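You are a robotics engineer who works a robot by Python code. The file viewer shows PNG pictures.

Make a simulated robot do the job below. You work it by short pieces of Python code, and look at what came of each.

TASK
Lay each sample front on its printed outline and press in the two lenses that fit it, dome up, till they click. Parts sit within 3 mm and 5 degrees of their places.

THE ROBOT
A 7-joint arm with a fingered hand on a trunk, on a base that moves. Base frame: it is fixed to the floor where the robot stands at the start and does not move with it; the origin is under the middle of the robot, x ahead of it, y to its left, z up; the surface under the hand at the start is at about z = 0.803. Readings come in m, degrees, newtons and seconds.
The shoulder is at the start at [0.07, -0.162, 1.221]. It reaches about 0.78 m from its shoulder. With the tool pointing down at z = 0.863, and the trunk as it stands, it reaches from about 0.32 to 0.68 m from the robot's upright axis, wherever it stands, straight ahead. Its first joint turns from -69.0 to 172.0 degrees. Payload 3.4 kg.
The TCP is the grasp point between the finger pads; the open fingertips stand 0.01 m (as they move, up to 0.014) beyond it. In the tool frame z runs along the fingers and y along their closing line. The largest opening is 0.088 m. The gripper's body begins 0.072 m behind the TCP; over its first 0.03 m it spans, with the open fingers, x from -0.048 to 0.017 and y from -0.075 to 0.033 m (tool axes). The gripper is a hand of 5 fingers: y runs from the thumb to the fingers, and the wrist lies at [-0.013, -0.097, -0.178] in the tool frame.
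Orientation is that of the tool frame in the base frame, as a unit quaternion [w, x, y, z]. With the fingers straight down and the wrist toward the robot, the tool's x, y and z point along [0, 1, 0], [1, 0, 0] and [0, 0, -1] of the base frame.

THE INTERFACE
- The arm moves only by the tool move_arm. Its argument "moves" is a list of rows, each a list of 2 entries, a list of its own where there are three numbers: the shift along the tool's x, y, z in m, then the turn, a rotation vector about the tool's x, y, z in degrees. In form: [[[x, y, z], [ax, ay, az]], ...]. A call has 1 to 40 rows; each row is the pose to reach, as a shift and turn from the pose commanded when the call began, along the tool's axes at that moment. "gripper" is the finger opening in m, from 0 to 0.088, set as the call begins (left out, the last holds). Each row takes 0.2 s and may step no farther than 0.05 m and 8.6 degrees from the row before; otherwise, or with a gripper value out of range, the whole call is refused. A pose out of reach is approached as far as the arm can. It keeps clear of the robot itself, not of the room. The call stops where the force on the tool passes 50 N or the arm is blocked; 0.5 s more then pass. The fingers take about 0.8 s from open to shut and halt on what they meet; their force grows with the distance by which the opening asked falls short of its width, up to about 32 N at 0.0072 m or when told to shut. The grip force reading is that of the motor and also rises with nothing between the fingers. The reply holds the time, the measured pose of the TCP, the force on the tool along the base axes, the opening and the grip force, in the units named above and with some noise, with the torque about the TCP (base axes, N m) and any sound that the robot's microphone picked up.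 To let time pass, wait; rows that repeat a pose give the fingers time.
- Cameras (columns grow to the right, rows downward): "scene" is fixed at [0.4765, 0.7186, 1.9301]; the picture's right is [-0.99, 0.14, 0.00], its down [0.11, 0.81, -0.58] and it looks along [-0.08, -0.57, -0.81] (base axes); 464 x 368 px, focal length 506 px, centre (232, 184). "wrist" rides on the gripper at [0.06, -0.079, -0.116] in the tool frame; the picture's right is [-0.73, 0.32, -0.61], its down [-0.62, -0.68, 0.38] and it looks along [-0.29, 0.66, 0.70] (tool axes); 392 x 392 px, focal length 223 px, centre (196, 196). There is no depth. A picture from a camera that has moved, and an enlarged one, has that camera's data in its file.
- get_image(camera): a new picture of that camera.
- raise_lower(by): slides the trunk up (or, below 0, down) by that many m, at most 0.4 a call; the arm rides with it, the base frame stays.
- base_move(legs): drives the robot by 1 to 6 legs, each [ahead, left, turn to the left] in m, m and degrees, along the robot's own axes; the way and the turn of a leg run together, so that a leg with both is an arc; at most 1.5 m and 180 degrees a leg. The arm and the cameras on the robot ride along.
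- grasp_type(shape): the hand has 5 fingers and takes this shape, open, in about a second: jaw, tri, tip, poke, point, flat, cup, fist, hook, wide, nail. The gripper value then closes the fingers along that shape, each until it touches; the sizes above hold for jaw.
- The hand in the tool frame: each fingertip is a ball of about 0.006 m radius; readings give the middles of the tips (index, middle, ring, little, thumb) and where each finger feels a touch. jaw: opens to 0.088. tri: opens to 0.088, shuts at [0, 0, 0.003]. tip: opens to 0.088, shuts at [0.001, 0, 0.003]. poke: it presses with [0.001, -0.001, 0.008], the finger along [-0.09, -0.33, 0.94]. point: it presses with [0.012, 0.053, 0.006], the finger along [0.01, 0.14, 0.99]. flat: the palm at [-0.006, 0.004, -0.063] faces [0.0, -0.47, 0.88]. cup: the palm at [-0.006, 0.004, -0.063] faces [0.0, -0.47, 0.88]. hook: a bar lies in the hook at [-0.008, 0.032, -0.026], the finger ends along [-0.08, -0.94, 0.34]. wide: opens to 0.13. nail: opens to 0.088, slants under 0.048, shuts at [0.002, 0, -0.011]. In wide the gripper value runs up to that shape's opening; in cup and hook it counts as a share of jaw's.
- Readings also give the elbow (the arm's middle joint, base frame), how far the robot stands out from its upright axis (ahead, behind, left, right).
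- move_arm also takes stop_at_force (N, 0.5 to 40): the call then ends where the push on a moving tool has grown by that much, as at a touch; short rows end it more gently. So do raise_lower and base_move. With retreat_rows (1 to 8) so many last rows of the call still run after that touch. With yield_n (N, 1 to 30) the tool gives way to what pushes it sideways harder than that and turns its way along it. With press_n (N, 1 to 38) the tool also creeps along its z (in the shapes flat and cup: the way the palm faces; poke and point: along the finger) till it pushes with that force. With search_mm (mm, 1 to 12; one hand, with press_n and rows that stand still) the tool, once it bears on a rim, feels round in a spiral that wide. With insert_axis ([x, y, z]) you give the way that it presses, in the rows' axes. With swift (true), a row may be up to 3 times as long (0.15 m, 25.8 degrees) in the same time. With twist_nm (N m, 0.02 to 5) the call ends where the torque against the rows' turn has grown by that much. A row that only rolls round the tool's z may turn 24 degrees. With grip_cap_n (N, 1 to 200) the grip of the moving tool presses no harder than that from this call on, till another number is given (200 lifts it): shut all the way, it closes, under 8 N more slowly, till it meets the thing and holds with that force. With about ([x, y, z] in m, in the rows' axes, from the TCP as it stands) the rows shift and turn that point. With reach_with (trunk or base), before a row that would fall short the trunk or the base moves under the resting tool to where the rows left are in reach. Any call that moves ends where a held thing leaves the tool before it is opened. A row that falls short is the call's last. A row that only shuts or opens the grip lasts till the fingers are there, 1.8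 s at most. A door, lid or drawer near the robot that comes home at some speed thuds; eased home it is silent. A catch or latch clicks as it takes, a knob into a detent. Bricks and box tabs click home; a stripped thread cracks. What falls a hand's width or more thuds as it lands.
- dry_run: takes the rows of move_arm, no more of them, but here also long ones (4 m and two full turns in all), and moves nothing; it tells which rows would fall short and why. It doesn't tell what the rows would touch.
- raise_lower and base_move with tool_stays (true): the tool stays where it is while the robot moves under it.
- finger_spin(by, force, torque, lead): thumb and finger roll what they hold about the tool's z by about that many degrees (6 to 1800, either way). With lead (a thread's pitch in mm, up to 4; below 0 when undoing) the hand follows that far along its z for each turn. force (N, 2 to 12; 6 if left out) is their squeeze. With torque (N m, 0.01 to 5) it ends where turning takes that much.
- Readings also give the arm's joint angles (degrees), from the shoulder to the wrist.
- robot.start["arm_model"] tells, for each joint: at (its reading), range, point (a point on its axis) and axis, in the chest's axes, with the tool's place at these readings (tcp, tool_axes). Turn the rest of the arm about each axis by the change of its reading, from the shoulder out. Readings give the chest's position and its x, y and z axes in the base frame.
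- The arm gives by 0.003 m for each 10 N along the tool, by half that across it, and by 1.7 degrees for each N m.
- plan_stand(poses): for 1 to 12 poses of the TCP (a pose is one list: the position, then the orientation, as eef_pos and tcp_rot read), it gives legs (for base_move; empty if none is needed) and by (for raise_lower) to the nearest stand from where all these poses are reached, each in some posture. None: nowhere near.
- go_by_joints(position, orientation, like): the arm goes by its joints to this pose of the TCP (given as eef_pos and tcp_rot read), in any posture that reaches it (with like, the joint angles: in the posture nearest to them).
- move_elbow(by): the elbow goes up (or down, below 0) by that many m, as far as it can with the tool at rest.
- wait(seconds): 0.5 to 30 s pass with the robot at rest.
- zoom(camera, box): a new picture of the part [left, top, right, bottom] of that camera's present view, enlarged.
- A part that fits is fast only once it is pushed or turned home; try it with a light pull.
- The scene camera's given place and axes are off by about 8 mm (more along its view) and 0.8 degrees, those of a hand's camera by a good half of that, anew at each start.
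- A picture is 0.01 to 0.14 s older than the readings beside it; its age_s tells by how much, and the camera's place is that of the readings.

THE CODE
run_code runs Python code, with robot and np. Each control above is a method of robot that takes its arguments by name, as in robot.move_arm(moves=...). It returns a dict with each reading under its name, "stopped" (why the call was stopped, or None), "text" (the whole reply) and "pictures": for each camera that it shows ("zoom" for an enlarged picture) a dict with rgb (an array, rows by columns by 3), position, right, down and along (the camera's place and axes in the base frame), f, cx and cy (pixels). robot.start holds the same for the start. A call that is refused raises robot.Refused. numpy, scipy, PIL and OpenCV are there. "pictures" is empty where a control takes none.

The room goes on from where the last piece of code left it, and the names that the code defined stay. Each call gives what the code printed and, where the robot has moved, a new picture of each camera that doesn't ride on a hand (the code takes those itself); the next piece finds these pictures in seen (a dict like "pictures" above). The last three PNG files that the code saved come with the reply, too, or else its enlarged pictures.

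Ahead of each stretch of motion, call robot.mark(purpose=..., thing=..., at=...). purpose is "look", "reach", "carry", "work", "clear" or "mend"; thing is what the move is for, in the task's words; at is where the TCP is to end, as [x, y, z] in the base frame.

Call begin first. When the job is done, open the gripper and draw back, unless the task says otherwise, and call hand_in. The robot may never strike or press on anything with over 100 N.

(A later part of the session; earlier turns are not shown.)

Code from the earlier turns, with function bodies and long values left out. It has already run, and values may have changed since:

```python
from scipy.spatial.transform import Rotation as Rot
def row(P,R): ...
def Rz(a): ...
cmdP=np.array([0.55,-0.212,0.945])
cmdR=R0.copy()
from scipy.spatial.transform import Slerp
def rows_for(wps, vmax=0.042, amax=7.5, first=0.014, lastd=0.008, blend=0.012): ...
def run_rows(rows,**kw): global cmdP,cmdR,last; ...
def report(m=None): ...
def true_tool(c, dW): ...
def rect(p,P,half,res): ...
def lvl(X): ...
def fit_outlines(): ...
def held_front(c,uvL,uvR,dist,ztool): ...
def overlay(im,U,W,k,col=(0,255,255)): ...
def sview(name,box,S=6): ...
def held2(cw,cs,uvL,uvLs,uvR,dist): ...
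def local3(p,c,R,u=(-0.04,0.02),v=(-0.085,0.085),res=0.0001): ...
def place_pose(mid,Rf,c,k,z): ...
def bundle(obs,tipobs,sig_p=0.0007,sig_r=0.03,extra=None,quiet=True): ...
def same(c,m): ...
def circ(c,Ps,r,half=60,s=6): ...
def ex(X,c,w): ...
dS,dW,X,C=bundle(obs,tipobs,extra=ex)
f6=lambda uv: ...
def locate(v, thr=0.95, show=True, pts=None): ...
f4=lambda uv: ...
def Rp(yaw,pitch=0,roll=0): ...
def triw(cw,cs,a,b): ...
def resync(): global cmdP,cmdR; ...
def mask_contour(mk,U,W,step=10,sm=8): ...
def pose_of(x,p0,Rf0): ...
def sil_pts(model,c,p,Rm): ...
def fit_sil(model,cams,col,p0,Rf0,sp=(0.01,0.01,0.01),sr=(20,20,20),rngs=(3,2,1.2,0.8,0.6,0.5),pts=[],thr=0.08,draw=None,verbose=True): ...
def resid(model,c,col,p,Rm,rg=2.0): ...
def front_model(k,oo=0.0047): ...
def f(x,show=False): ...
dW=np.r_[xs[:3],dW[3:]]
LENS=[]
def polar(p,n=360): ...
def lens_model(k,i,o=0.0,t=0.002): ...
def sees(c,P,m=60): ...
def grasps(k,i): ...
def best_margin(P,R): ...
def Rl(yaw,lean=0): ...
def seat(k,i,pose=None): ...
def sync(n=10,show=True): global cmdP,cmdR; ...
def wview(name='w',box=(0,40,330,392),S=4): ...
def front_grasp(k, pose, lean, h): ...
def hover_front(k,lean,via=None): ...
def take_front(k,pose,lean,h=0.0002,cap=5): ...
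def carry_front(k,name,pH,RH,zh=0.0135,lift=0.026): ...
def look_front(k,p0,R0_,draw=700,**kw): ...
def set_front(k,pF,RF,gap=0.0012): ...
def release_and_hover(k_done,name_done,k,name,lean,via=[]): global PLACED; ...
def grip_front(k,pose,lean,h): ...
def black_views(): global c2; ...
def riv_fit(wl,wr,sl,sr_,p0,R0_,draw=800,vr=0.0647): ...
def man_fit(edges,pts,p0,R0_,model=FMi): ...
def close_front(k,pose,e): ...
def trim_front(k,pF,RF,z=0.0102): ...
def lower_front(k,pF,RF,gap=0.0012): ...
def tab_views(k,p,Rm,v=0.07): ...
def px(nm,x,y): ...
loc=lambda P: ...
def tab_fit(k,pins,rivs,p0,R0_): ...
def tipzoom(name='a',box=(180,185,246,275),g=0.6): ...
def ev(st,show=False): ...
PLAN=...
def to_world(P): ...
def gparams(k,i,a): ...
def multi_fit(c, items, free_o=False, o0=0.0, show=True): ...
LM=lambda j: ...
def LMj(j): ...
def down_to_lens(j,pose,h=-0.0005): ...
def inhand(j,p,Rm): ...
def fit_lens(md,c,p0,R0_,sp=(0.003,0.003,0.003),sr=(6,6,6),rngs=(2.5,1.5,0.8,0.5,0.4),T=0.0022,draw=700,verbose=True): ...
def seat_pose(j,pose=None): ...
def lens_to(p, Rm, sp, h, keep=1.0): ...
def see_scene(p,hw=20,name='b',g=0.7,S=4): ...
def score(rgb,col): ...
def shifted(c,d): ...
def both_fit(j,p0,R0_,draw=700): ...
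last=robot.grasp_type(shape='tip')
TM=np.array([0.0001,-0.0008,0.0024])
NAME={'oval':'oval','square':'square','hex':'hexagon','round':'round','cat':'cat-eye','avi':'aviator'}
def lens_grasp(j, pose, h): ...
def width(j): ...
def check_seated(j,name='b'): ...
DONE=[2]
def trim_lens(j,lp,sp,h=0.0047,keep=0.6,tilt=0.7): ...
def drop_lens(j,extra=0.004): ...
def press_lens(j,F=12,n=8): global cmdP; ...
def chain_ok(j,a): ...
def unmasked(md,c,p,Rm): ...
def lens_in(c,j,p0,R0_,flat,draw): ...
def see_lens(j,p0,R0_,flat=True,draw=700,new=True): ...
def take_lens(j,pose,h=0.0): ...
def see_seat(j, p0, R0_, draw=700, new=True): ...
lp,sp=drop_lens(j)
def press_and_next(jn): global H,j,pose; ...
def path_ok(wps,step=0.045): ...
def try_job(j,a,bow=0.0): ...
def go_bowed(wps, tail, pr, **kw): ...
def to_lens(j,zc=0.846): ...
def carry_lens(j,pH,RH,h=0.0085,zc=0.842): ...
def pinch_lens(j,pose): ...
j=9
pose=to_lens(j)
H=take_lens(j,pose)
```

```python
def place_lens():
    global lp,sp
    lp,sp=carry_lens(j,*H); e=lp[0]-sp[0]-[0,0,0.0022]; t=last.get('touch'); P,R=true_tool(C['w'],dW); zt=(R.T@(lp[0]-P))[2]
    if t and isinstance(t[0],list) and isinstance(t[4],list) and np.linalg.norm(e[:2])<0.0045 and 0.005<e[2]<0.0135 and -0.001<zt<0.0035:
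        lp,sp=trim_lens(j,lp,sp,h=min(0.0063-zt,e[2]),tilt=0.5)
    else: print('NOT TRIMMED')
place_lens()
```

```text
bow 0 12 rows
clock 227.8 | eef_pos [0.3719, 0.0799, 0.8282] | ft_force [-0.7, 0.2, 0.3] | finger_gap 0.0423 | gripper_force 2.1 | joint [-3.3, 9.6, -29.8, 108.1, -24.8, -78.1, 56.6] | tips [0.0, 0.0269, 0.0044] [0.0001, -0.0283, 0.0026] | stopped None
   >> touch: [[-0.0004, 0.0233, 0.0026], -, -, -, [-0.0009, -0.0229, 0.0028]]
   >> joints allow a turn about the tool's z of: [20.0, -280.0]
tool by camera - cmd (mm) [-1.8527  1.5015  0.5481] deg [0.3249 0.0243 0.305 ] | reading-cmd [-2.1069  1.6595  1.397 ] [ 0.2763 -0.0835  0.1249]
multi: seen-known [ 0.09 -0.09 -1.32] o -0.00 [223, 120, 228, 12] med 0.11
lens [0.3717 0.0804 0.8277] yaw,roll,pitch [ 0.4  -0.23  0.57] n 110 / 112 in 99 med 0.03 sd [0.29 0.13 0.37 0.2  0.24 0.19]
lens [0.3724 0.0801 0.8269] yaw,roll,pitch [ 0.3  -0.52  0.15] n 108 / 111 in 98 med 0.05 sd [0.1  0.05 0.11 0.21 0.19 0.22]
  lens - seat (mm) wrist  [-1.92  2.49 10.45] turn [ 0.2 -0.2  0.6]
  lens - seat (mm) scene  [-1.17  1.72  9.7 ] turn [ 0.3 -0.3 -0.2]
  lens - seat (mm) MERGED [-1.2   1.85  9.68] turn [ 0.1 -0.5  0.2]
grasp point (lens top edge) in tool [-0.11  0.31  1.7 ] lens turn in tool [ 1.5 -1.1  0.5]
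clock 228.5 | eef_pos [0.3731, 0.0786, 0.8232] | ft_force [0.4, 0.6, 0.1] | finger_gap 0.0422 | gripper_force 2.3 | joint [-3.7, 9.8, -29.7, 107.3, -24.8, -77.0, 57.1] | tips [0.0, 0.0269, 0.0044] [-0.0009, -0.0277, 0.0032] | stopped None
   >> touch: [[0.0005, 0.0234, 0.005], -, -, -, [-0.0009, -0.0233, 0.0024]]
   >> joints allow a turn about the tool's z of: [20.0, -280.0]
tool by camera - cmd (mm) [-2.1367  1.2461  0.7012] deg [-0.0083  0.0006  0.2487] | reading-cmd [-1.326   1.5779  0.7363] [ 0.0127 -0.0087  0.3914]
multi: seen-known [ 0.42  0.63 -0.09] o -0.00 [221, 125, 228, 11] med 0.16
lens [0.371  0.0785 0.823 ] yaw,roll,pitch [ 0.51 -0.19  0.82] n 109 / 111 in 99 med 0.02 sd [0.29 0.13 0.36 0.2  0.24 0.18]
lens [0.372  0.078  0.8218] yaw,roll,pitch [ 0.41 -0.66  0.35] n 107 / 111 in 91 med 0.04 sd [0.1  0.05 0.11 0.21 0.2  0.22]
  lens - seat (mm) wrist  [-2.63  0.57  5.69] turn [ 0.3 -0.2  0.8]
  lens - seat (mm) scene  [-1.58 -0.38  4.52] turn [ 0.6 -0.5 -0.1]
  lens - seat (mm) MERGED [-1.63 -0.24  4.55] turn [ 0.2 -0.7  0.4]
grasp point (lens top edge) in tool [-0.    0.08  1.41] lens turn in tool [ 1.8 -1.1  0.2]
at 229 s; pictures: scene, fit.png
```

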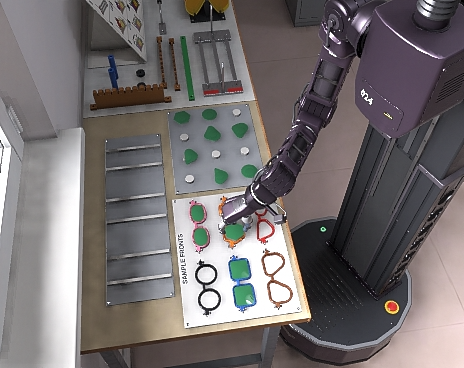

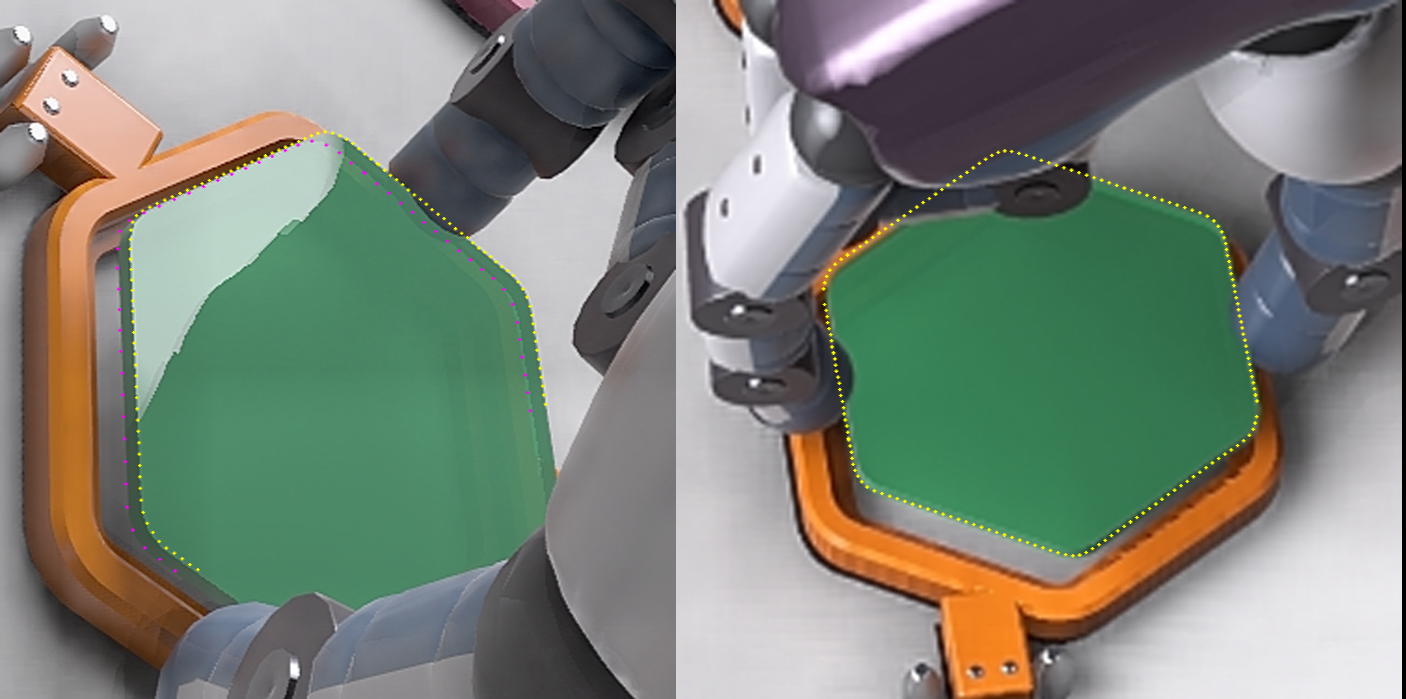

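```python
def nudge(gain=1.1,up=0.0003):
    global lp,sp
    e=lp[0]-sp[0]; yw=Rot.from_matrix(lp[1]@sp[1].T).as_euler('ZXY',degrees=True)[0]; d=np.r_[-e[:2]*gain,up]; R1=Rz(-yw if abs(yw)>1 else 0)@cmdR
    run_rows([row(cmdP+d,R1)]*2); lp,sp=see_seat(j,lp[0]+d,sp[1])
nudge()
```

```text
clock 229.1 | eef_pos [0.3741, 0.0786, 0.8239] | ft_force [0.5, -0.4, -0.1] | finger_gap 0.0421 | gripper_force 2.3 | joint [-3.3, 9.7, -29.6, 107.2, -24.7, -77.2, 56.9] | tips [0.0, 0.0269, 0.0044] [-0.0009, -0.0277, 0.0032] | stopped None
   >> touch: [[0.0, 0.0234, 0.0041], -, -, -, [-0.001, -0.023, 0.003]]
   >> joints allow a turn about the tool's z of: [20.0, -280.0]
multi: seen-known [0.95 0.1  0.11] o -0.00 [224, 118, 206, 10] med 0.16
lens [0.3727 0.0791 0.8233] yaw,roll,pitch [ 2.23 -0.36  0.61] n 107 / 110 in 98 med 0.02 sd [0.31 0.13 0.38 0.21 0.23 0.18]
lens [0.3733 0.0789 0.8224] yaw,roll,pitch [ 2.25 -0.62  0.22] n 108 / 110 in 98 med 0.04 sd [0.1  0.05 0.11 0.2  0.18 0.21]
  lens - seat (mm) wrist  [-0.98  1.25  5.97] turn [ 2.  -0.4  0.6]
  lens - seat (mm) scene  [-0.27  0.63  5.23] turn [ 2.3 -0.5 -0.1]
  lens - seat (mm) MERGED [-0.3   0.69  5.2 ] turn [ 2.1 -0.6  0.2]
grasp point (lens top edge) in tool [-0.13 -0.19  1.78] lens turn in tool [ 1.5 -1.2 -1.6]
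at 229 s; pictures: scene, fit.png
```

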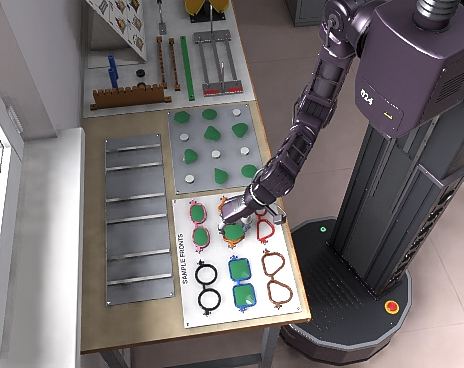

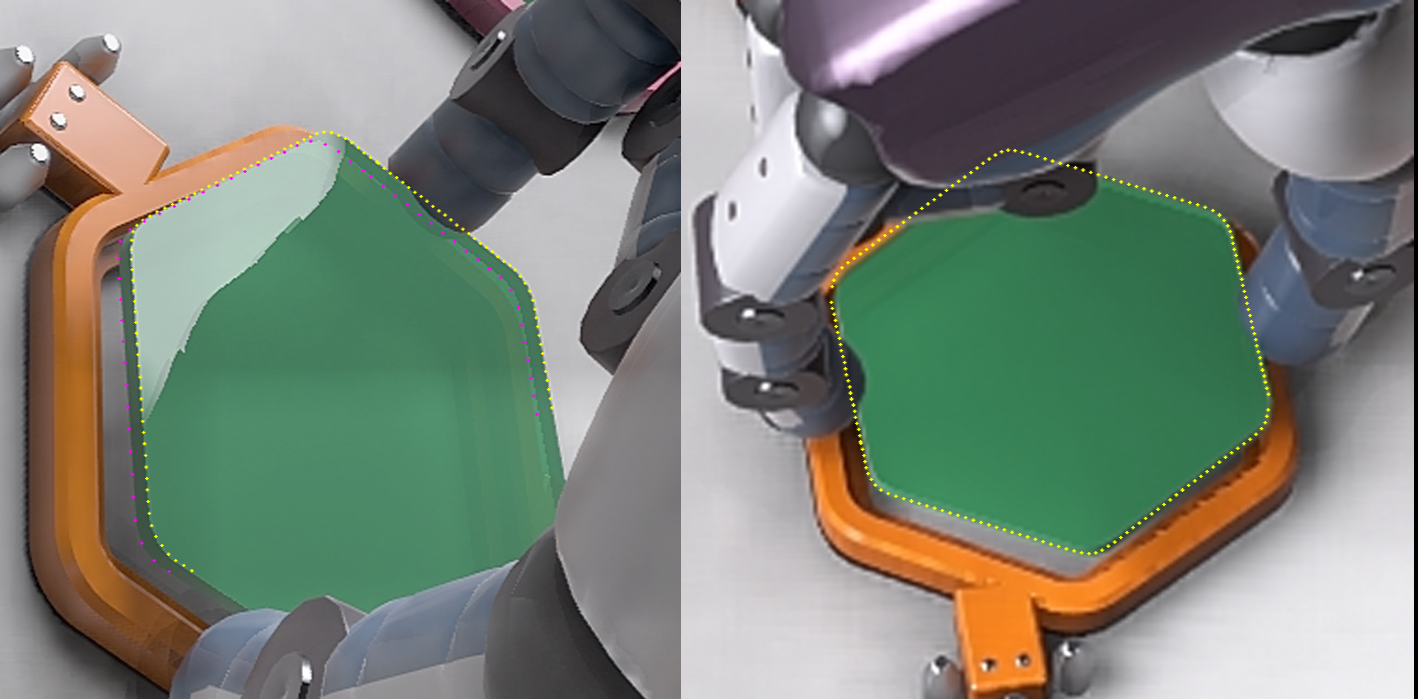

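```python
d=np.array([0.0001,-0.0005,0.001]); run_rows([row(cmdP+d,Rz(-0.7)@cmdR)]*2); lp,sp=see_seat(j,lp[0]+d,sp[1])
```

```text
clock 229.7 | eef_pos [0.3758, 0.0775, 0.8252] | ft_force [0.3, -1.4, 0.2] | finger_gap 0.0422 | gripper_force 2.3 | joint [-3.4, 9.5, -29.3, 107.4, -24.9, -77.6, 57.2] | tips [0.0, 0.0269, 0.0044] [-0.0007, -0.0274, 0.0017] | stopped None
   >> touch: [[-0.0005, 0.0235, 0.0044], -, -, -, [-0.0008, -0.023, 0.0013]]
   >> joints allow a turn about the tool's z of: [20.0, -280.0]
multi: seen-known [ 0.07 -0.11  0.15] o -0.00 [220, 109, 208, 4] med 0.14
lens [0.3736 0.078  0.8247] yaw,roll,pitch [0.73 0.02 1.69] n 108 / 111 in 97 med 0.02 sd [0.3  0.14 0.38 0.2  0.23 0.19]
lens [0.3744 0.0776 0.8237] yaw,roll,pitch [ 0.55 -0.36  1.36] n 108 / 111 in 94 med 0.04 sd [0.1  0.05 0.11 0.2  0.19 0.22]
  lens - seat (mm) wrist  [-0.05  0.07  7.37] turn [0.5 0.  1.7]
  lens - seat (mm) scene  [ 0.74 -0.65  6.54] turn [ 0.9 -0.1  0.9]
  lens - seat (mm) MERGED [ 0.7  -0.56  6.53] turn [ 0.4 -0.4  1.4]
grasp point (lens top edge) in tool [0.13 0.03 1.34] lens turn in tool [ 2.8 -1.  -0.6]
at 230 s; pictures: scene, fit.png
```

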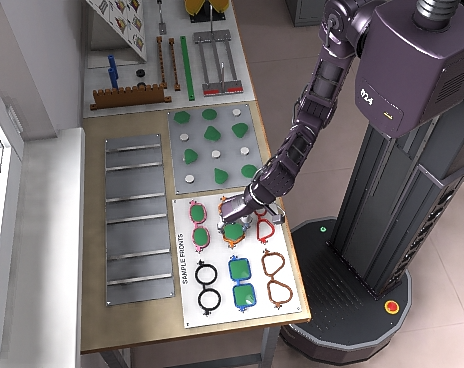

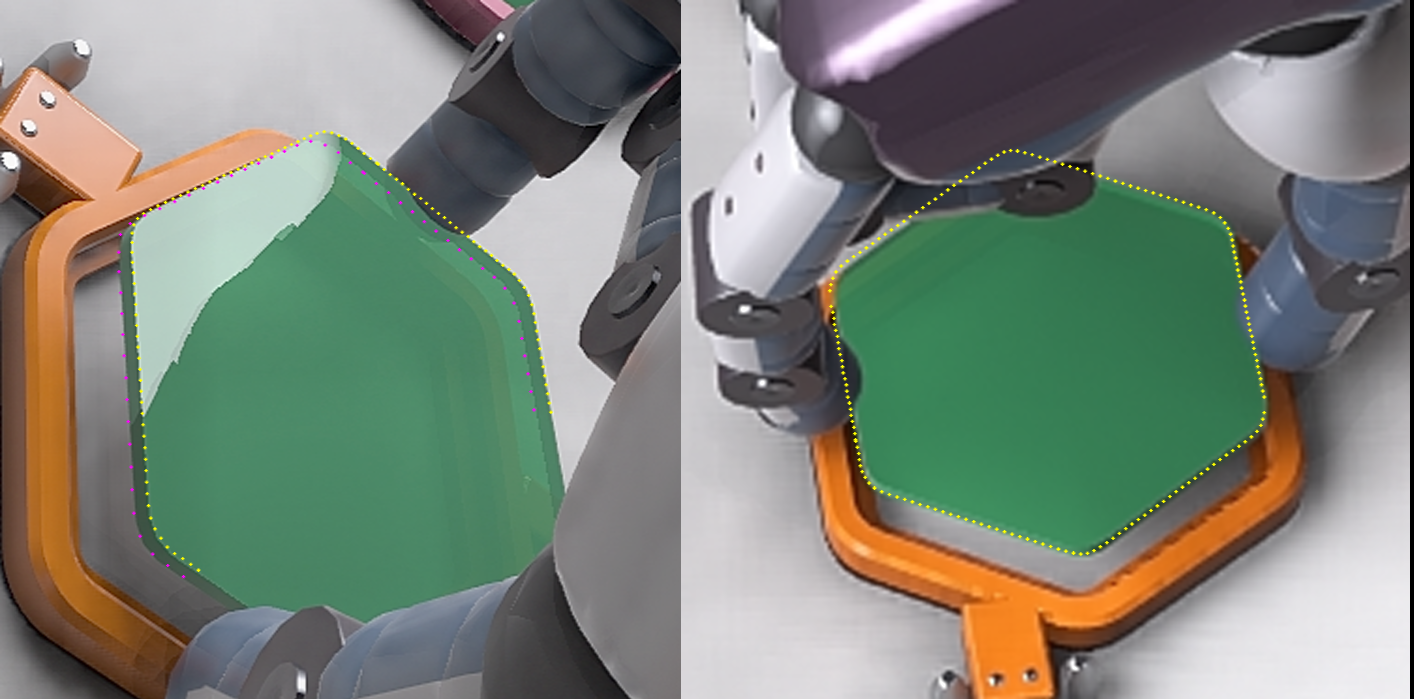

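```python
lp,sp=drop_lens(j)
```

```text
clock 230.9 | eef_pos [0.3756, 0.0777, 0.8252] | ft_force [-0.2, 0.7, -0.2] | finger_gap 0.0516 | gripper_force 0.0 | joint [-3.4, 9.5, -29.3, 107.4, -24.9, -77.6, 57.2] | tips [-0.0003, 0.0308, 0.0039] [0.0001, -0.0316, 0.0018] | stopped None
   >> mean force: [0.09, -0.08, 0.11]
   >> joints allow a turn about the tool's z of: [20.0, -280.0]
multi: seen-known [-0.   -0.19 -0.08] o -0.00 [250, 103, 210, 5] med 0.16
lens [0.3731 0.0784 0.8161] yaw,roll,pitch [0.47 0.05 0.89] n 128 / 129 in 128 med 0.03 sd [0.22 0.11 0.31 0.18 0.19 0.18]
lens [0.3738 0.0781 0.8151] yaw,roll,pitch [ 0.51 -0.33  0.43] n 129 / 129 in 125 med 0.04 sd [0.09 0.05 0.11 0.15 0.15 0.21]
  lens - seat (mm) wrist  [-0.55  0.55 -1.23] turn [0.3 0.  0.9]
  lens - seat (mm) scene  [ 0.25 -0.44 -2.07] turn [-0.9  0.8  1.3]
  lens - seat (mm) MERGED [ 0.21 -0.22 -2.04] turn [ 0.3 -0.3  0.4]
grasp point (lens top edge) in tool [ 0.02 -0.49 10.1 ] lens turn in tool [ 1.8 -1.  -0.5]
at 231 s; pictures: scene, fit.png
```

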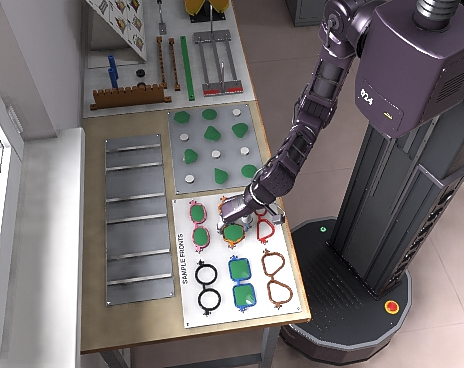

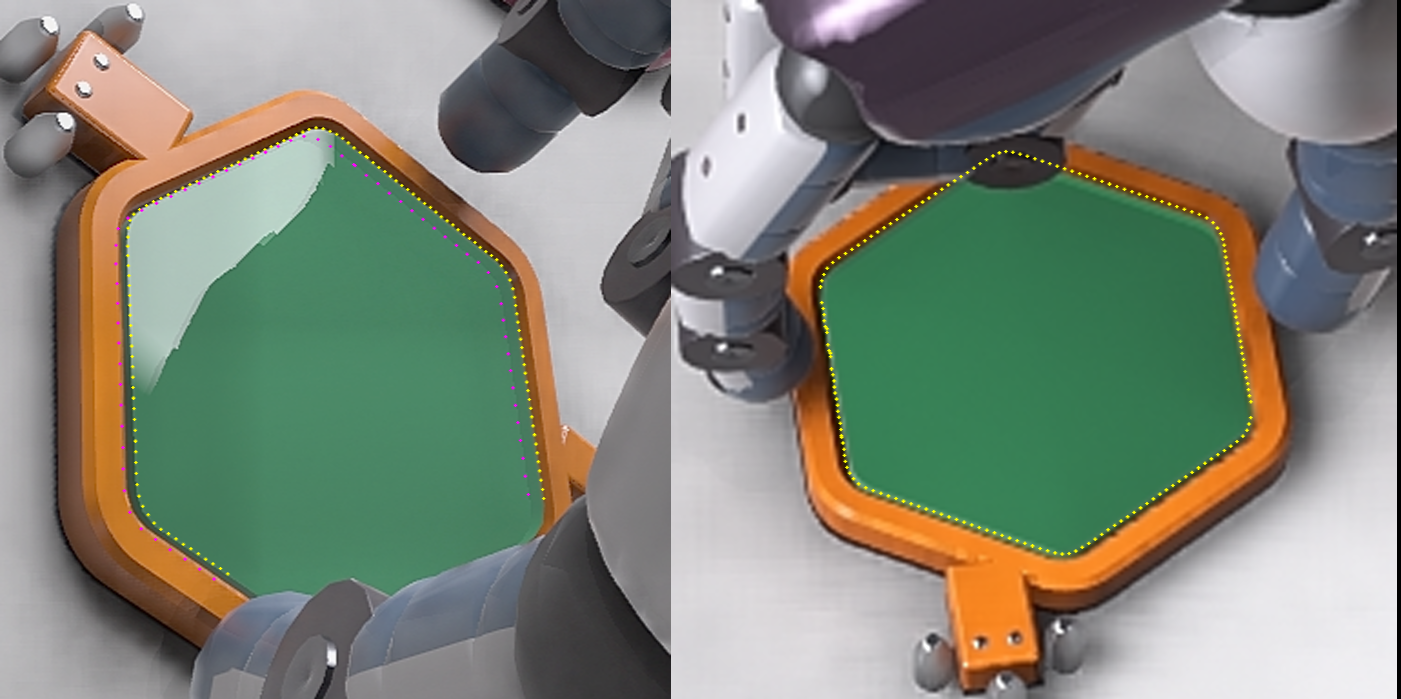

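```python
def place_lens():
    global lp,sp
    lp,sp=carry_lens(j,*H); e=lp[0]-sp[0]-[0,0,0.0022]; t=last.get('touch'); P,R=true_tool(C['w'],dW); zt=(R.T@(lp[0]-P))[2]
    if t and isinstance(t[0],list) and isinstance(t[4],list) and np.linalg.norm(e[:2])<0.0045 and 0.005<e[2]<0.0135 and -0.001<zt<0.0035:
        lp,sp=trim_lens(j,lp,sp,h=min(0.0074-zt,e[2]),tilt=0.4,keep=0.75)
    else: print('NOT TRIMMED')
r=[try_job(0,0,b) for b in (0,0.04)]; print(r)
if any('every' in t[1] for t in r): press_and_next(0)
```

```text
[(22, 'every row is in reach'), (23, 'every row is in reach')]
clock 231.5 | eef_pos [0.3762, 0.0787, 0.8293] | ft_force [-0.3, 0.1, 0.2] | finger_gap 0.052 | gripper_force 0.0 | joint [-3.1, 9.4, -29.3, 107.9, -24.8, -78.3, 56.7] | tips [-0.0003, 0.0308, 0.0039] [0.0001, -0.0316, 0.0018] | stopped None
   >> joints allow a turn about the tool's z of: [20.0, -280.0]
clock 235.3 | eef_pos [0.3753, 0.0799, 0.8236] | ft_force [-2.5, -0.6, 11.4] | finger_gap 0.0057 | gripper_force 9.3 | joint [-3.2, 9.2, -29.1, 106.5, -25.0, -76.6, 57.4] | tips [0.0027, 0.0041, 0.0024] [-0.0003, -0.0044, 0.001] | stopped None
   >> mean force: [-2.07, 0.01, 12.85]
   >> touch: [-, -, -, -, [0.002, -0.0042, 0.0062]]
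   >> joints allow a turn about the tool's z of: [20.0, -280.0]
   >> heard: snap
SNAPPED
clock 236.2 | eef_pos [0.3765, 0.079, 0.8342] | ft_force [0.6, 0.6, 0.5] | finger_gap 0.0133 | gripper_force 0.1 | joint [-3.1, 9.2, -28.8, 109.0, -24.6, -79.2, 55.8] | tips [0.0003, 0.0102, 0.0033] [0.0002, -0.0124, 0.0022] | stopped None
   >> joints allow a turn about the tool's z of: [20.0, -280.0]
sync: change [ 0.0159  1.074  -2.7215] [-0.005  -0.3689  0.2069] reading-cmd [-0.031   0.485   0.3215] rms 0.87
bow 0 13 rows
clock 239.2 | eef_pos [0.4669, -0.3295, 0.8297] | ft_force [-0.4, -0.6, 0.4] | finger_gap 0.0529 | gripper_force 0.0 | joint [-26.2, 39.1, 20.2, 93.6, 18.9, -49.2, 42.7] | tips [0.0, 0.0323, 0.0034] [-0.0002, -0.0343, 0.0021] | stopped None
   >> joints allow a turn about the tool's z of: [150.0, -30.0]
sync: change [-0.4686 -0.1265 -1.4318] [ 0.103   0.1479 -0.1133] reading-cmd [-1.0582  0.732  -0.4841] rms 0.86
tool by camera - cmd (mm) [-0.5795 -0.1471 -1.9659] deg [0.0822 0.1473 0.13  ] | reading-cmd [-1.0582  0.732  -0.4841] [0.0705 0.1169 0.1036]
lens [ 0.4665 -0.3304  0.816 ] yaw,roll,pitch [-20.01  -0.34   0.28] n 128 / 128 in 126 med 0.03 sd [0.13 0.13 0.23 0.14 0.13 0.17]
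seen-known [-0.9352  0.3107 -0.8388] elbow [0.1171, -0.3391, 1.0713]
scene: front off [ 0.59 -0.08] lens off seat (as if level with the rim top) [0.41 0.93] yaw 0.1
clock 240.1 | eef_pos [0.4677, -0.3291, 0.8184] | ft_force [0.1, 0.4, -0.5] | finger_gap 0.0529 | gripper_force 0.1 | joint [-25.1, 38.3, 19.2, 91.3, 18.0, -47.4, 42.4] | tips [0.0, 0.0323, 0.0034] [-0.0002, -0.0343, 0.0021] | stopped None
   >> joints allow a turn about the tool's z of: [140.0, -30.0]
lens [ 0.466  -0.3319  0.8178] yaw,roll,pitch [-20.12  -0.46   0.34] n 112 / 112 in 111 med 0.02 sd [0.15 0.15 0.25 0.14 0.16 0.18]
tool - wanted (tool axes, mm) [-0.41 -0.06  0.12]
clock 241.2 | eef_pos [0.4679, -0.3292, 0.818] | ft_force [0.2, -0.6, -0.5] | finger_gap 0.0433 | gripper_force 2.4 | joint [-25.0, 38.3, 19.1, 91.2, 18.0, -47.3, 42.4] | tips [-0.0003, 0.0269, 0.0023] [-0.0004, -0.029, 0.0031] | stopped None
   >> mean force: [0.08, -0.05, 0.02]
   >> touch: [[-0.0001, 0.023, 0.0033], -, -, -, [-0.0004, -0.024, 0.0035]]
   >> joints allow a turn about the tool's z of: [140.0, -30.0]
lens [ 0.4662 -0.3313  0.818 ] yaw,roll,pitch [-19.79  -0.53   0.54] n 105 / 108 in 99 med 0.02 sd [0.24 0.24 0.39 0.22 0.24 0.18]
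grasp point (lens top edge) in tool [ 0.73 -0.49  1.18] lens turn in tool [ 0.9 -0.  -0.1]
at 241 s; pictures: scene, b.png, fit.png
```

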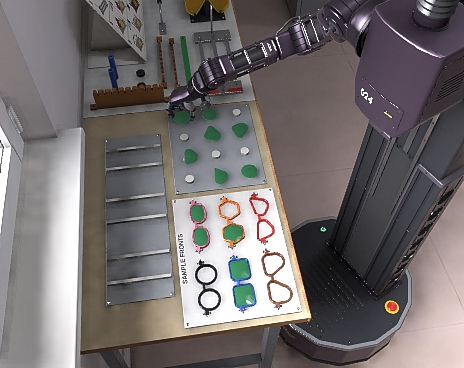

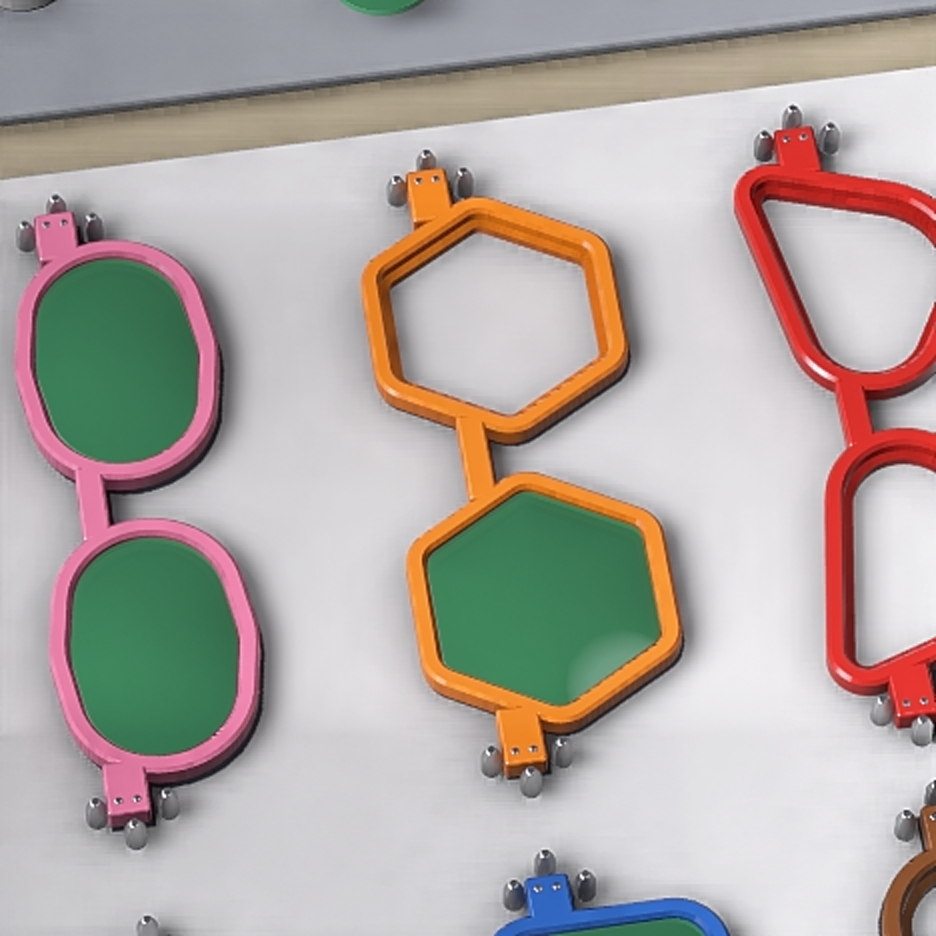

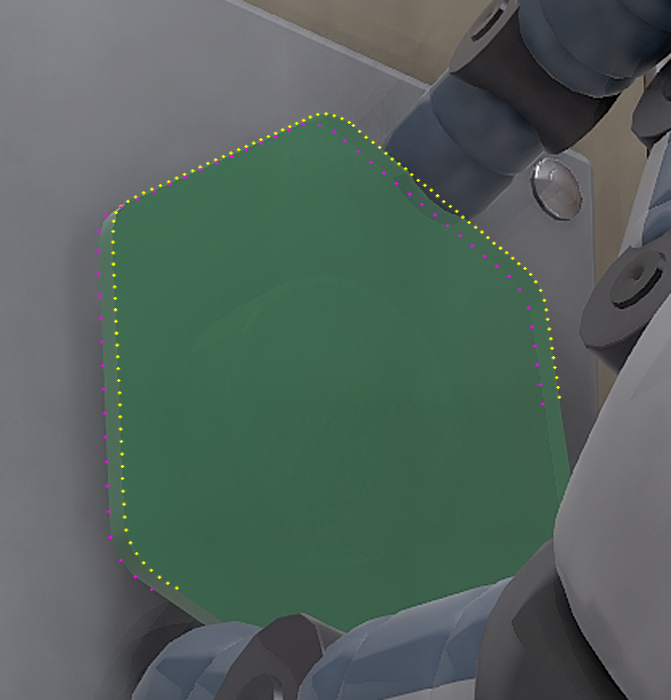

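```python
place_lens()
```

```text
bow 0 14 rows
clock 244.5 | eef_pos [0.375, 0.0067, 0.8255] | ft_force [0.4, -1.4, -1.2] | finger_gap 0.0432 | gripper_force 2.2 | joint [-13.4, 11.7, -16.2, 114.9, -19.3, -71.6, 46.8] | tips [-0.0003, 0.0269, 0.0023] [0.0012, -0.0285, 0.0038] | stopped None
   >> touch: [[0.0003, 0.0224, 0.0023], -, -, -, [0.0012, -0.024, 0.003]]
   >> joints allow a turn about the tool's z of: [30.0, -300.0]
tool by camera - cmd (mm) [-0.7467 -0.676  -1.2107] deg [0.4311 0.2909 0.1143] | reading-cmd [-0.4493 -0.4008 -1.489 ] [0.2948 0.4164 0.2397]
multi: seen-known [ 1.    0.02 -0.13] o -0.00 [220, 236, 0] med 0.13
lens [0.3723 0.007  0.8257] yaw,roll,pitch [-0.11  0.59  1.24] n 109 / 109 in 99 med 0.03 sd [0.3  0.14 0.38 0.22 0.24 0.18]
lens [0.3733 0.0065 0.8245] yaw,roll,pitch [-0.34  0.01  0.89] n 110 / 110 in 94 med 0.04 sd [0.1  0.05 0.11 0.21 0.2  0.21]
  lens - seat (mm) wrist  [-2.7   0.14  8.41] turn [-0.5  0.6  1.2]
  lens - seat (mm) scene  [-1.63 -0.81  7.33] turn [-0.5  0.3  0.3]
  lens - seat (mm) MERGED [-1.69 -0.71  7.26] turn [-0.7  0.   0.9]
grasp point (lens top edge) in tool [ 0.71 -0.41  1.35] lens turn in tool [ 1.5 -0.4  0.7]
clock 245.1 | eef_pos [0.3754, 0.0085, 0.8253] | ft_force [0.8, -0.3, -0.7] | finger_gap 0.0432 | gripper_force 2.1 | joint [-13.0, 11.6, -16.6, 114.6, -19.9, -71.4, 46.5] | tips [-0.0003, 0.0269, 0.0023] [0.0012, -0.0285, 0.0038] | stopped None
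   >> touch: [[-0.0001, 0.0228, 0.0032], -, -, -, [0.0011, -0.0245, 0.0026]]
   >> joints allow a turn about the tool's z of: [30.0, -300.0]
tool by camera - cmd (mm) [-1.0326  0.7417 -0.0837] deg [-0.1247  0.1598 -0.1151] | reading-cmd [-1.2926  0.8594 -0.2193] [-0.1106  0.2017  0.0185]
multi: seen-known [ 0.2   0.68 -0.43] o -0.00 [206, 228, 0] med 0.14
lens [0.3743 0.0081 0.8253] yaw,roll,pitch [ 0.31 -0.12  0.6 ] n 109 / 110 in 99 med 0.02 sd [0.3  0.14 0.38 0.21 0.24 0.19]
lens [0.3752 0.0077 0.8242] yaw,roll,pitch [ 0.12 -0.59  0.27] n 109 / 110 in 92 med 0.04 sd [0.1  0.05 0.11 0.21 0.2  0.22]
  lens - seat (mm) wrist  [-0.68  1.27  7.99] turn [-0.1 -0.1  0.6]
  lens - seat (mm) scene  [0.23 0.4  7.05] turn [ 0.2 -0.2 -0.4]
  lens - seat (mm) MERGED [0.19 0.52 7.04] turn [-0.3 -0.6  0.3]
grasp point (lens top edge) in tool [ 0.67 -0.31  1.53] lens turn in tool [ 1.4 -0.5  0.7]
at 245 s; pictures: scene, fit.png
```

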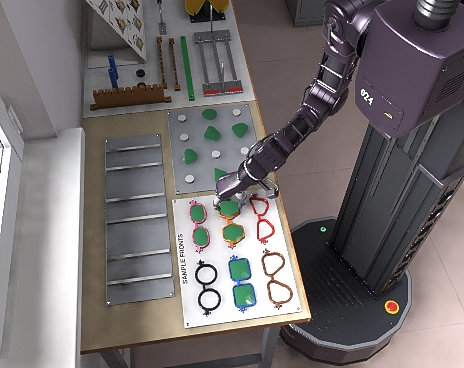

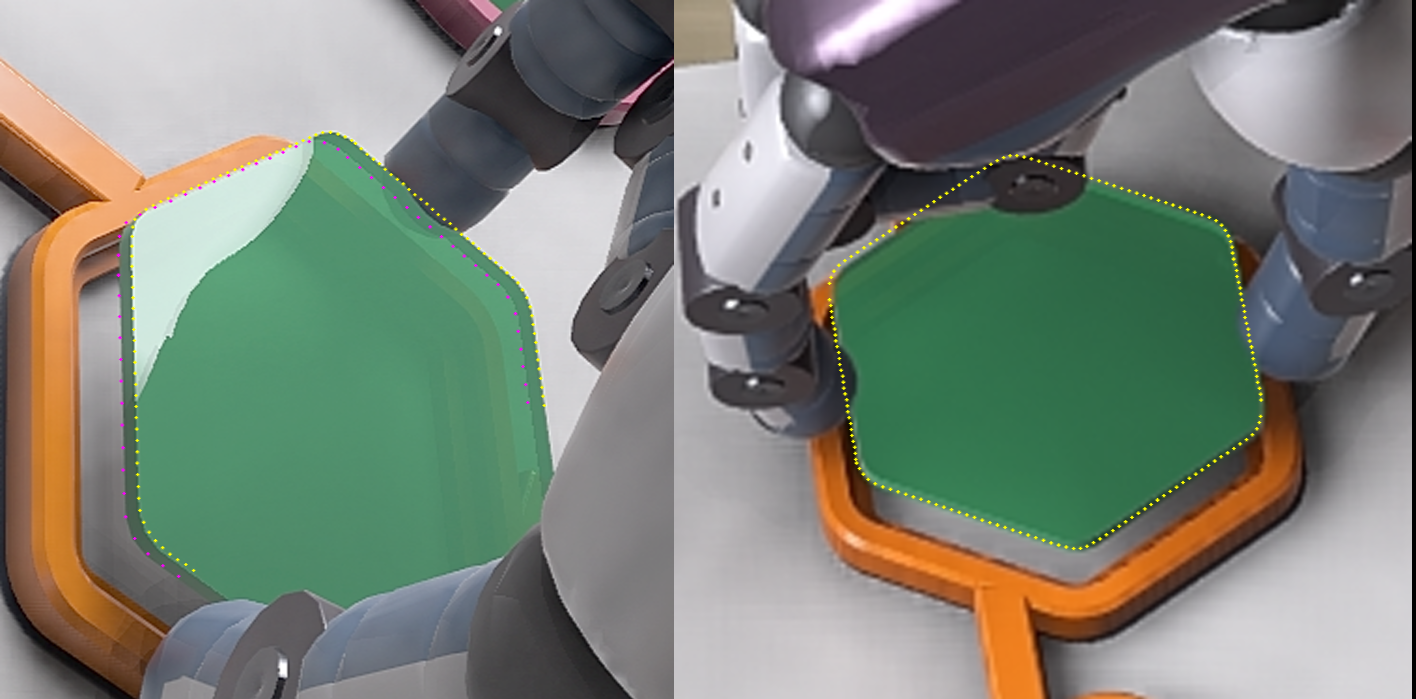

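```python
lp,sp=drop_lens(j)
for jj,a,bow in ((7,8,0),(7,74,0),(10,25,0),(10,45,0),(6,15,0),(6,30,0),(3,105,0),(4,58,0),(8,124,0),(8,50,0)): print(jj,a,bow,try_job(jj,a,bow))
```

```text
clock 246.3 | eef_pos [0.3755, 0.0081, 0.8253] | ft_force [-0.4, -0.9, -0.4] | finger_gap 0.0504 | gripper_force 0.0 | joint [-13.0, 11.7, -16.6, 114.6, -19.8, -71.4, 46.5] | tips [0.0002, 0.0294, 0.0028] [0.0002, -0.0318, 0.0026] | stopped None
   >> mean force: [0.11, -0.04, -0.08]
   >> joints allow a turn about the tool's z of: [30.0, -300.0]
multi: seen-known [ 0.22  0.62 -0.73] o -0.00 [256, 226, 0] med 0.18
lens [0.3741 0.0076 0.8165] yaw,roll,pitch [0.03 0.07 0.88] n 125 / 125 in 123 med 0.03 sd [0.24 0.11 0.32 0.19 0.2  0.18]
lens [0.3748 0.0073 0.8155] yaw,roll,pitch [-0.07 -0.45  0.61] n 124 / 125 in 116 med 0.04 sd [0.09 0.05 0.11 0.16 0.17 0.21]
  lens - seat (mm) wrist  [-0.92  0.82 -0.76] turn [-0.3  0.1  0.9]
  lens - seat (mm) scene  [-0.03 -0.19 -1.55] turn [-0.6  0.9  1.4]
  lens - seat (mm) MERGED [-0.1 -0.  -1.6] turn [-0.4 -0.5  0.6]
grasp point (lens top edge) in tool [ 0.49 -0.89 10.43] lens turn in tool [ 1.7 -0.4  0.9]
7 8 0 (12, 'every row is in reach')
7 74 0 (12, 'every row is in reach')
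10 25 0 (18, 'every row is in reach')
10 45 0 (18, 'every row is in reach')
6 15 0 (24, 'every row is in reach')
6 30 0 (24, 'every row is in reach')
3 105 0 (18, 'every row is in reach')
4 58 0 (22, 'every row is in reach')
8 124 0 (22, 'every row is in reach')
8 50 0 (22, 'every row is in reach')
at 246 s; pictures: scene, fit.png
```

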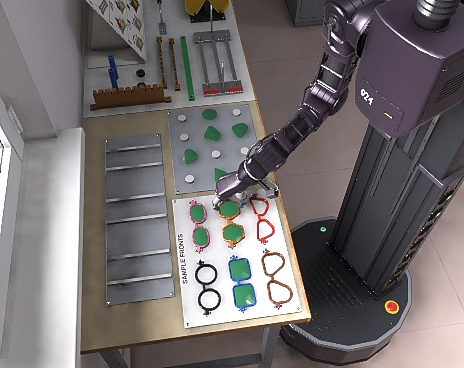

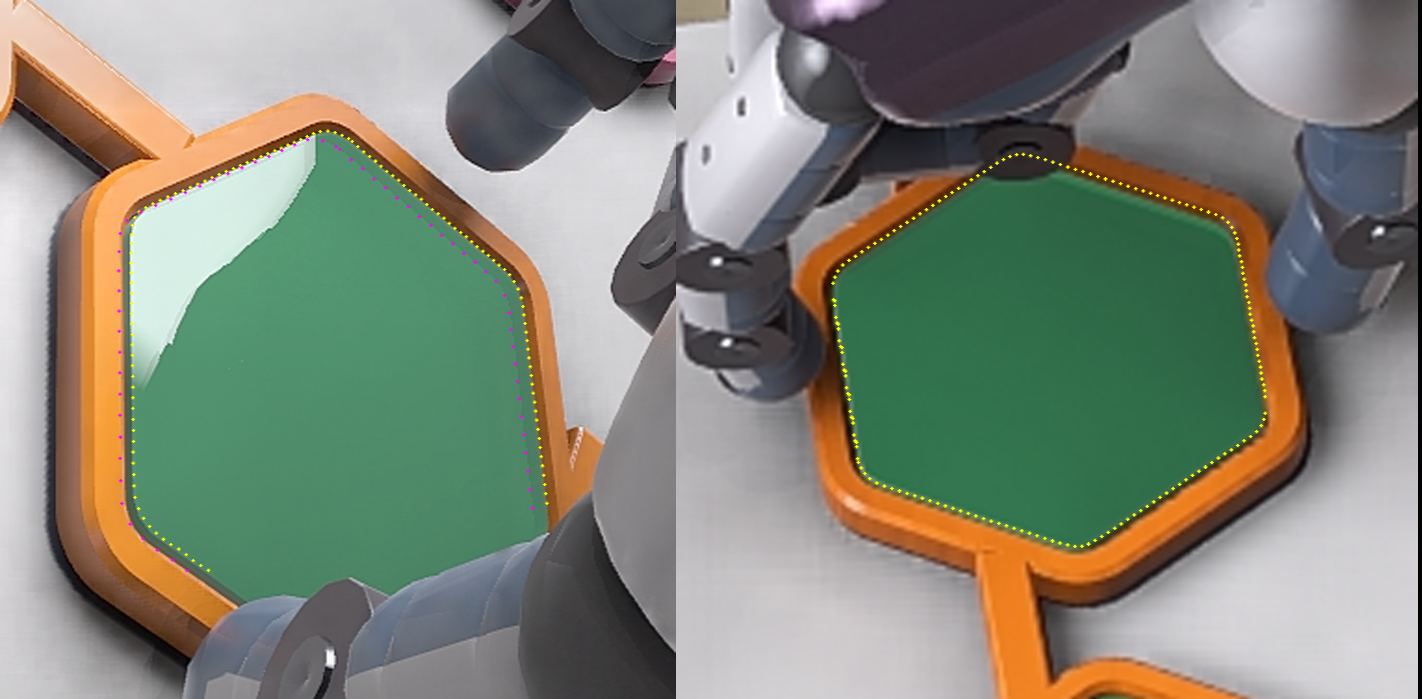

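```python
ok=press_lens(j); print('SNAPPED' if ok else 'NO SNAP')
if ok:
    DONE.append(j); jp=j; j=7; pose=to_lens(j); check_seated(jp)
```

```text
clock 246.8 | eef_pos [0.3768, 0.0076, 0.8288] | ft_force [-0.3, 0.6, -0.4] | finger_gap 0.0504 | gripper_force 0.1 | joint [-12.8, 11.7, -16.4, 115.0, -19.5, -72.1, 46.2] | tips [0.0002, 0.0294, 0.0028] [0.0002, -0.0318, 0.0026] | stopped None
   >> joints allow a turn about the tool's z of: [30.0, -300.0]
clock 250.4 | eef_pos [0.3766, 0.0068, 0.8237] | ft_force [-1.4, 0.5, 11.5] | finger_gap 0.0039 | gripper_force 5.5 | joint [-13.0, 11.7, -16.3, 113.9, -19.7, -70.6, 46.6] | tips [0.0027, 0.0048, 0.0017] [0.0, -0.0066, 0.0005] | stopped None
   >> mean force: [-2.06, 0.15, 12.53]
   >> touch: [[0.0032, 0.0033, 0.0075], -, -, -, [0.0038, -0.0066, 0.0074]]
   >> joints allow a turn about the tool's z of: [30.0, -300.0]
   >> heard: snap
SNAPPED
clock 251.5 | eef_pos [0.3787, 0.0068, 0.8364] | ft_force [-0.1, 0.2, 0.5] | finger_gap 0.0116 | gripper_force 0.0 | joint [-12.7, 11.7, -16.0, 116.5, -19.0, -73.3, 45.3] | tips [-0.0004, 0.0106, 0.0031] [-0.0002, -0.0121, 0.0019] | stopped None
   >> joints allow a turn about the tool's z of: [30.0, -300.0]
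sync: change [ 0.2245  0.193  -1.1967] [-0.1685 -0.0002 -0.0091] reading-cmd [ 1.3345 -0.4084  0.8967] rms 0.64
bow 0 6 rows
clock 253.1 | eef_pos [0.3789, -0.101, 0.831] | ft_force [0.0, 0.0, 0.8] | finger_gap 0.0433 | gripper_force 0.0 | joint [-23.7, 20.7, -3.1, 120.1, -9.8, -67.0, 48.8] | tips [0.0, 0.0278, 0.0044] [0.0002, -0.029, 0.0016] | stopped None
   >> joints allow a turn about the tool's z of: [40.0, -70.0]
sync: change [ 0.257  -0.0837 -0.2958] [0.0825 0.0017 0.0176] reading-cmd [-2.6552  0.0103 -0.3204] rms 0.67
tool by camera - cmd (mm) [-1.9284  0.3963 -1.1864] deg [0.4624 0.2312 0.0591] | reading-cmd [-2.6552  0.0103 -0.3204] [0.3159 0.2032 0.0938]
lens [ 0.3826 -0.0996  0.8166] yaw,roll,pitch [-14.09   0.11  -0.08] n 141 / 141 in 134 med 0.03 sd [0.13 0.09 0.2  0.17 0.14 0.17]
seen-known [-0.8255  0.9812 -0.1685] elbow [0.0654, -0.259, 1.0141]
scene: front off [ 0.7  -0.04] lens off seat (as if level with the rim top) [0.36 0.98] yaw 0.0
at 253 s; pictures: scene, fit.png, b.png
```

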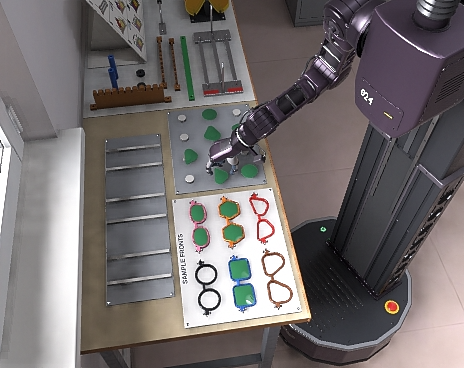

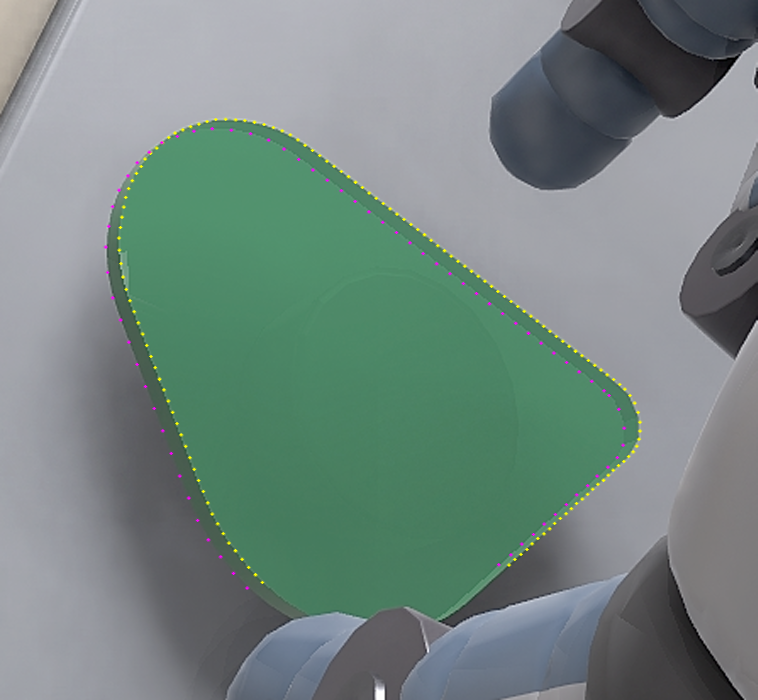

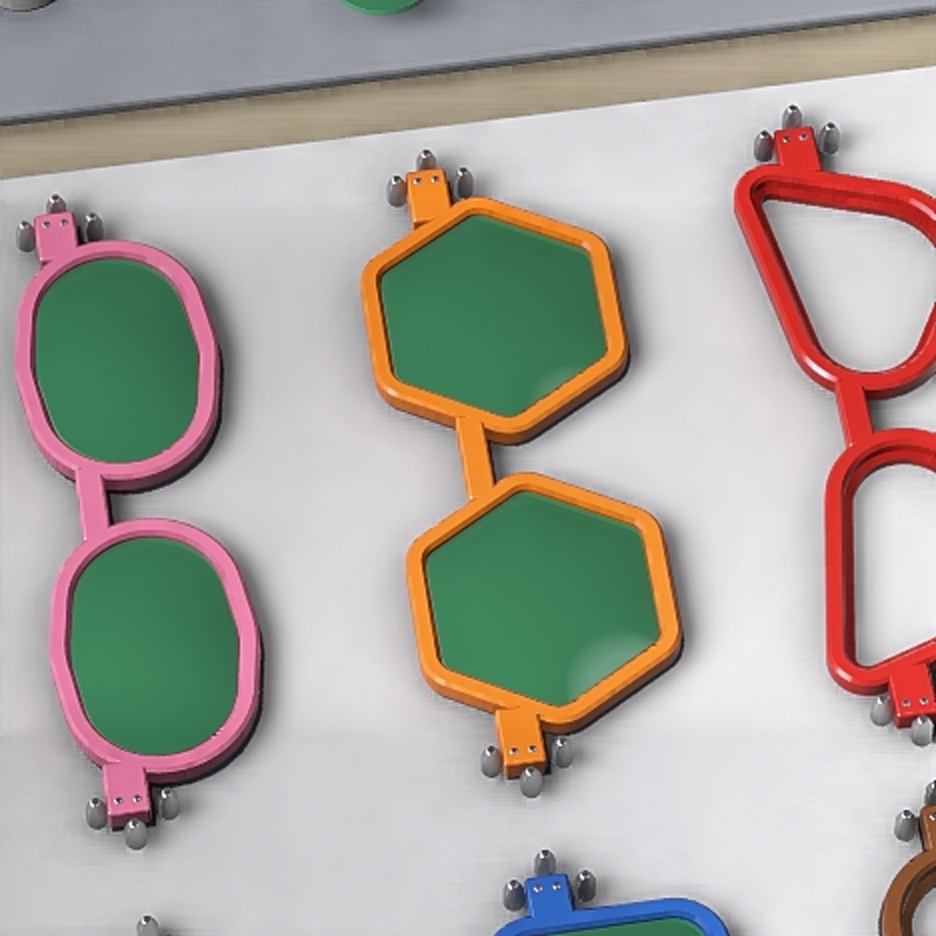

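```python
TM[1]=-0.0017; H=take_lens(j,pose); TM[1]=-0.0008
```

```text
clock 254.0 | eef_pos [0.3797, -0.1006, 0.819] | ft_force [1.1, -0.4, -0.1] | finger_gap 0.0433 | gripper_force 0.2 | joint [-23.3, 19.9, -3.8, 117.6, -11.2, -65.2, 49.0] | tips [0.0, 0.0278, 0.0044] [0.0002, -0.029, 0.0016] | stopped None
   >> joints allow a turn about the tool's z of: [40.0, -70.0]
lens [ 0.3827 -0.0997  0.8174] yaw,roll,pitch [-14.06   0.07  -0.19] n 103 / 103 in 100 med 0.02 sd [0.36 0.18 0.48 0.19 0.18 0.24]
tool - wanted (tool axes, mm) [ 0.02 -1.73 -0.36]
clock 255.0 | eef_pos [0.3799, -0.1005, 0.8189] | ft_force [-0.2, 0.2, 0.0] | finger_gap 0.0341 | gripper_force 2.5 | joint [-23.2, 19.9, -3.8, 117.5, -11.2, -65.1, 49.1] | tips [-0.0007, 0.0218, 0.0031] [0.0002, -0.0245, 0.0014] | stopped None
   >> mean force: [-0.05, 0.01, 0.0]
   >> touch: [[0.0001, 0.0173, 0.0036], -, -, -, [0.0002, -0.0191, 0.0024]]
   >> joints allow a turn about the tool's z of: [40.0, -70.0]
lens [ 0.3826 -0.1     0.817 ] yaw,roll,pitch [-15.08  -0.3   -0.71] n 94 / 97 in 88 med 0.02 sd [0.99 0.5  1.32 0.93 0.62 0.89]
grasp point (lens top edge) in tool [-0.11 -0.42  1.66] lens turn in tool [1.  0.  1.1]
at 255 s; pictures: scene, fit.png
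```

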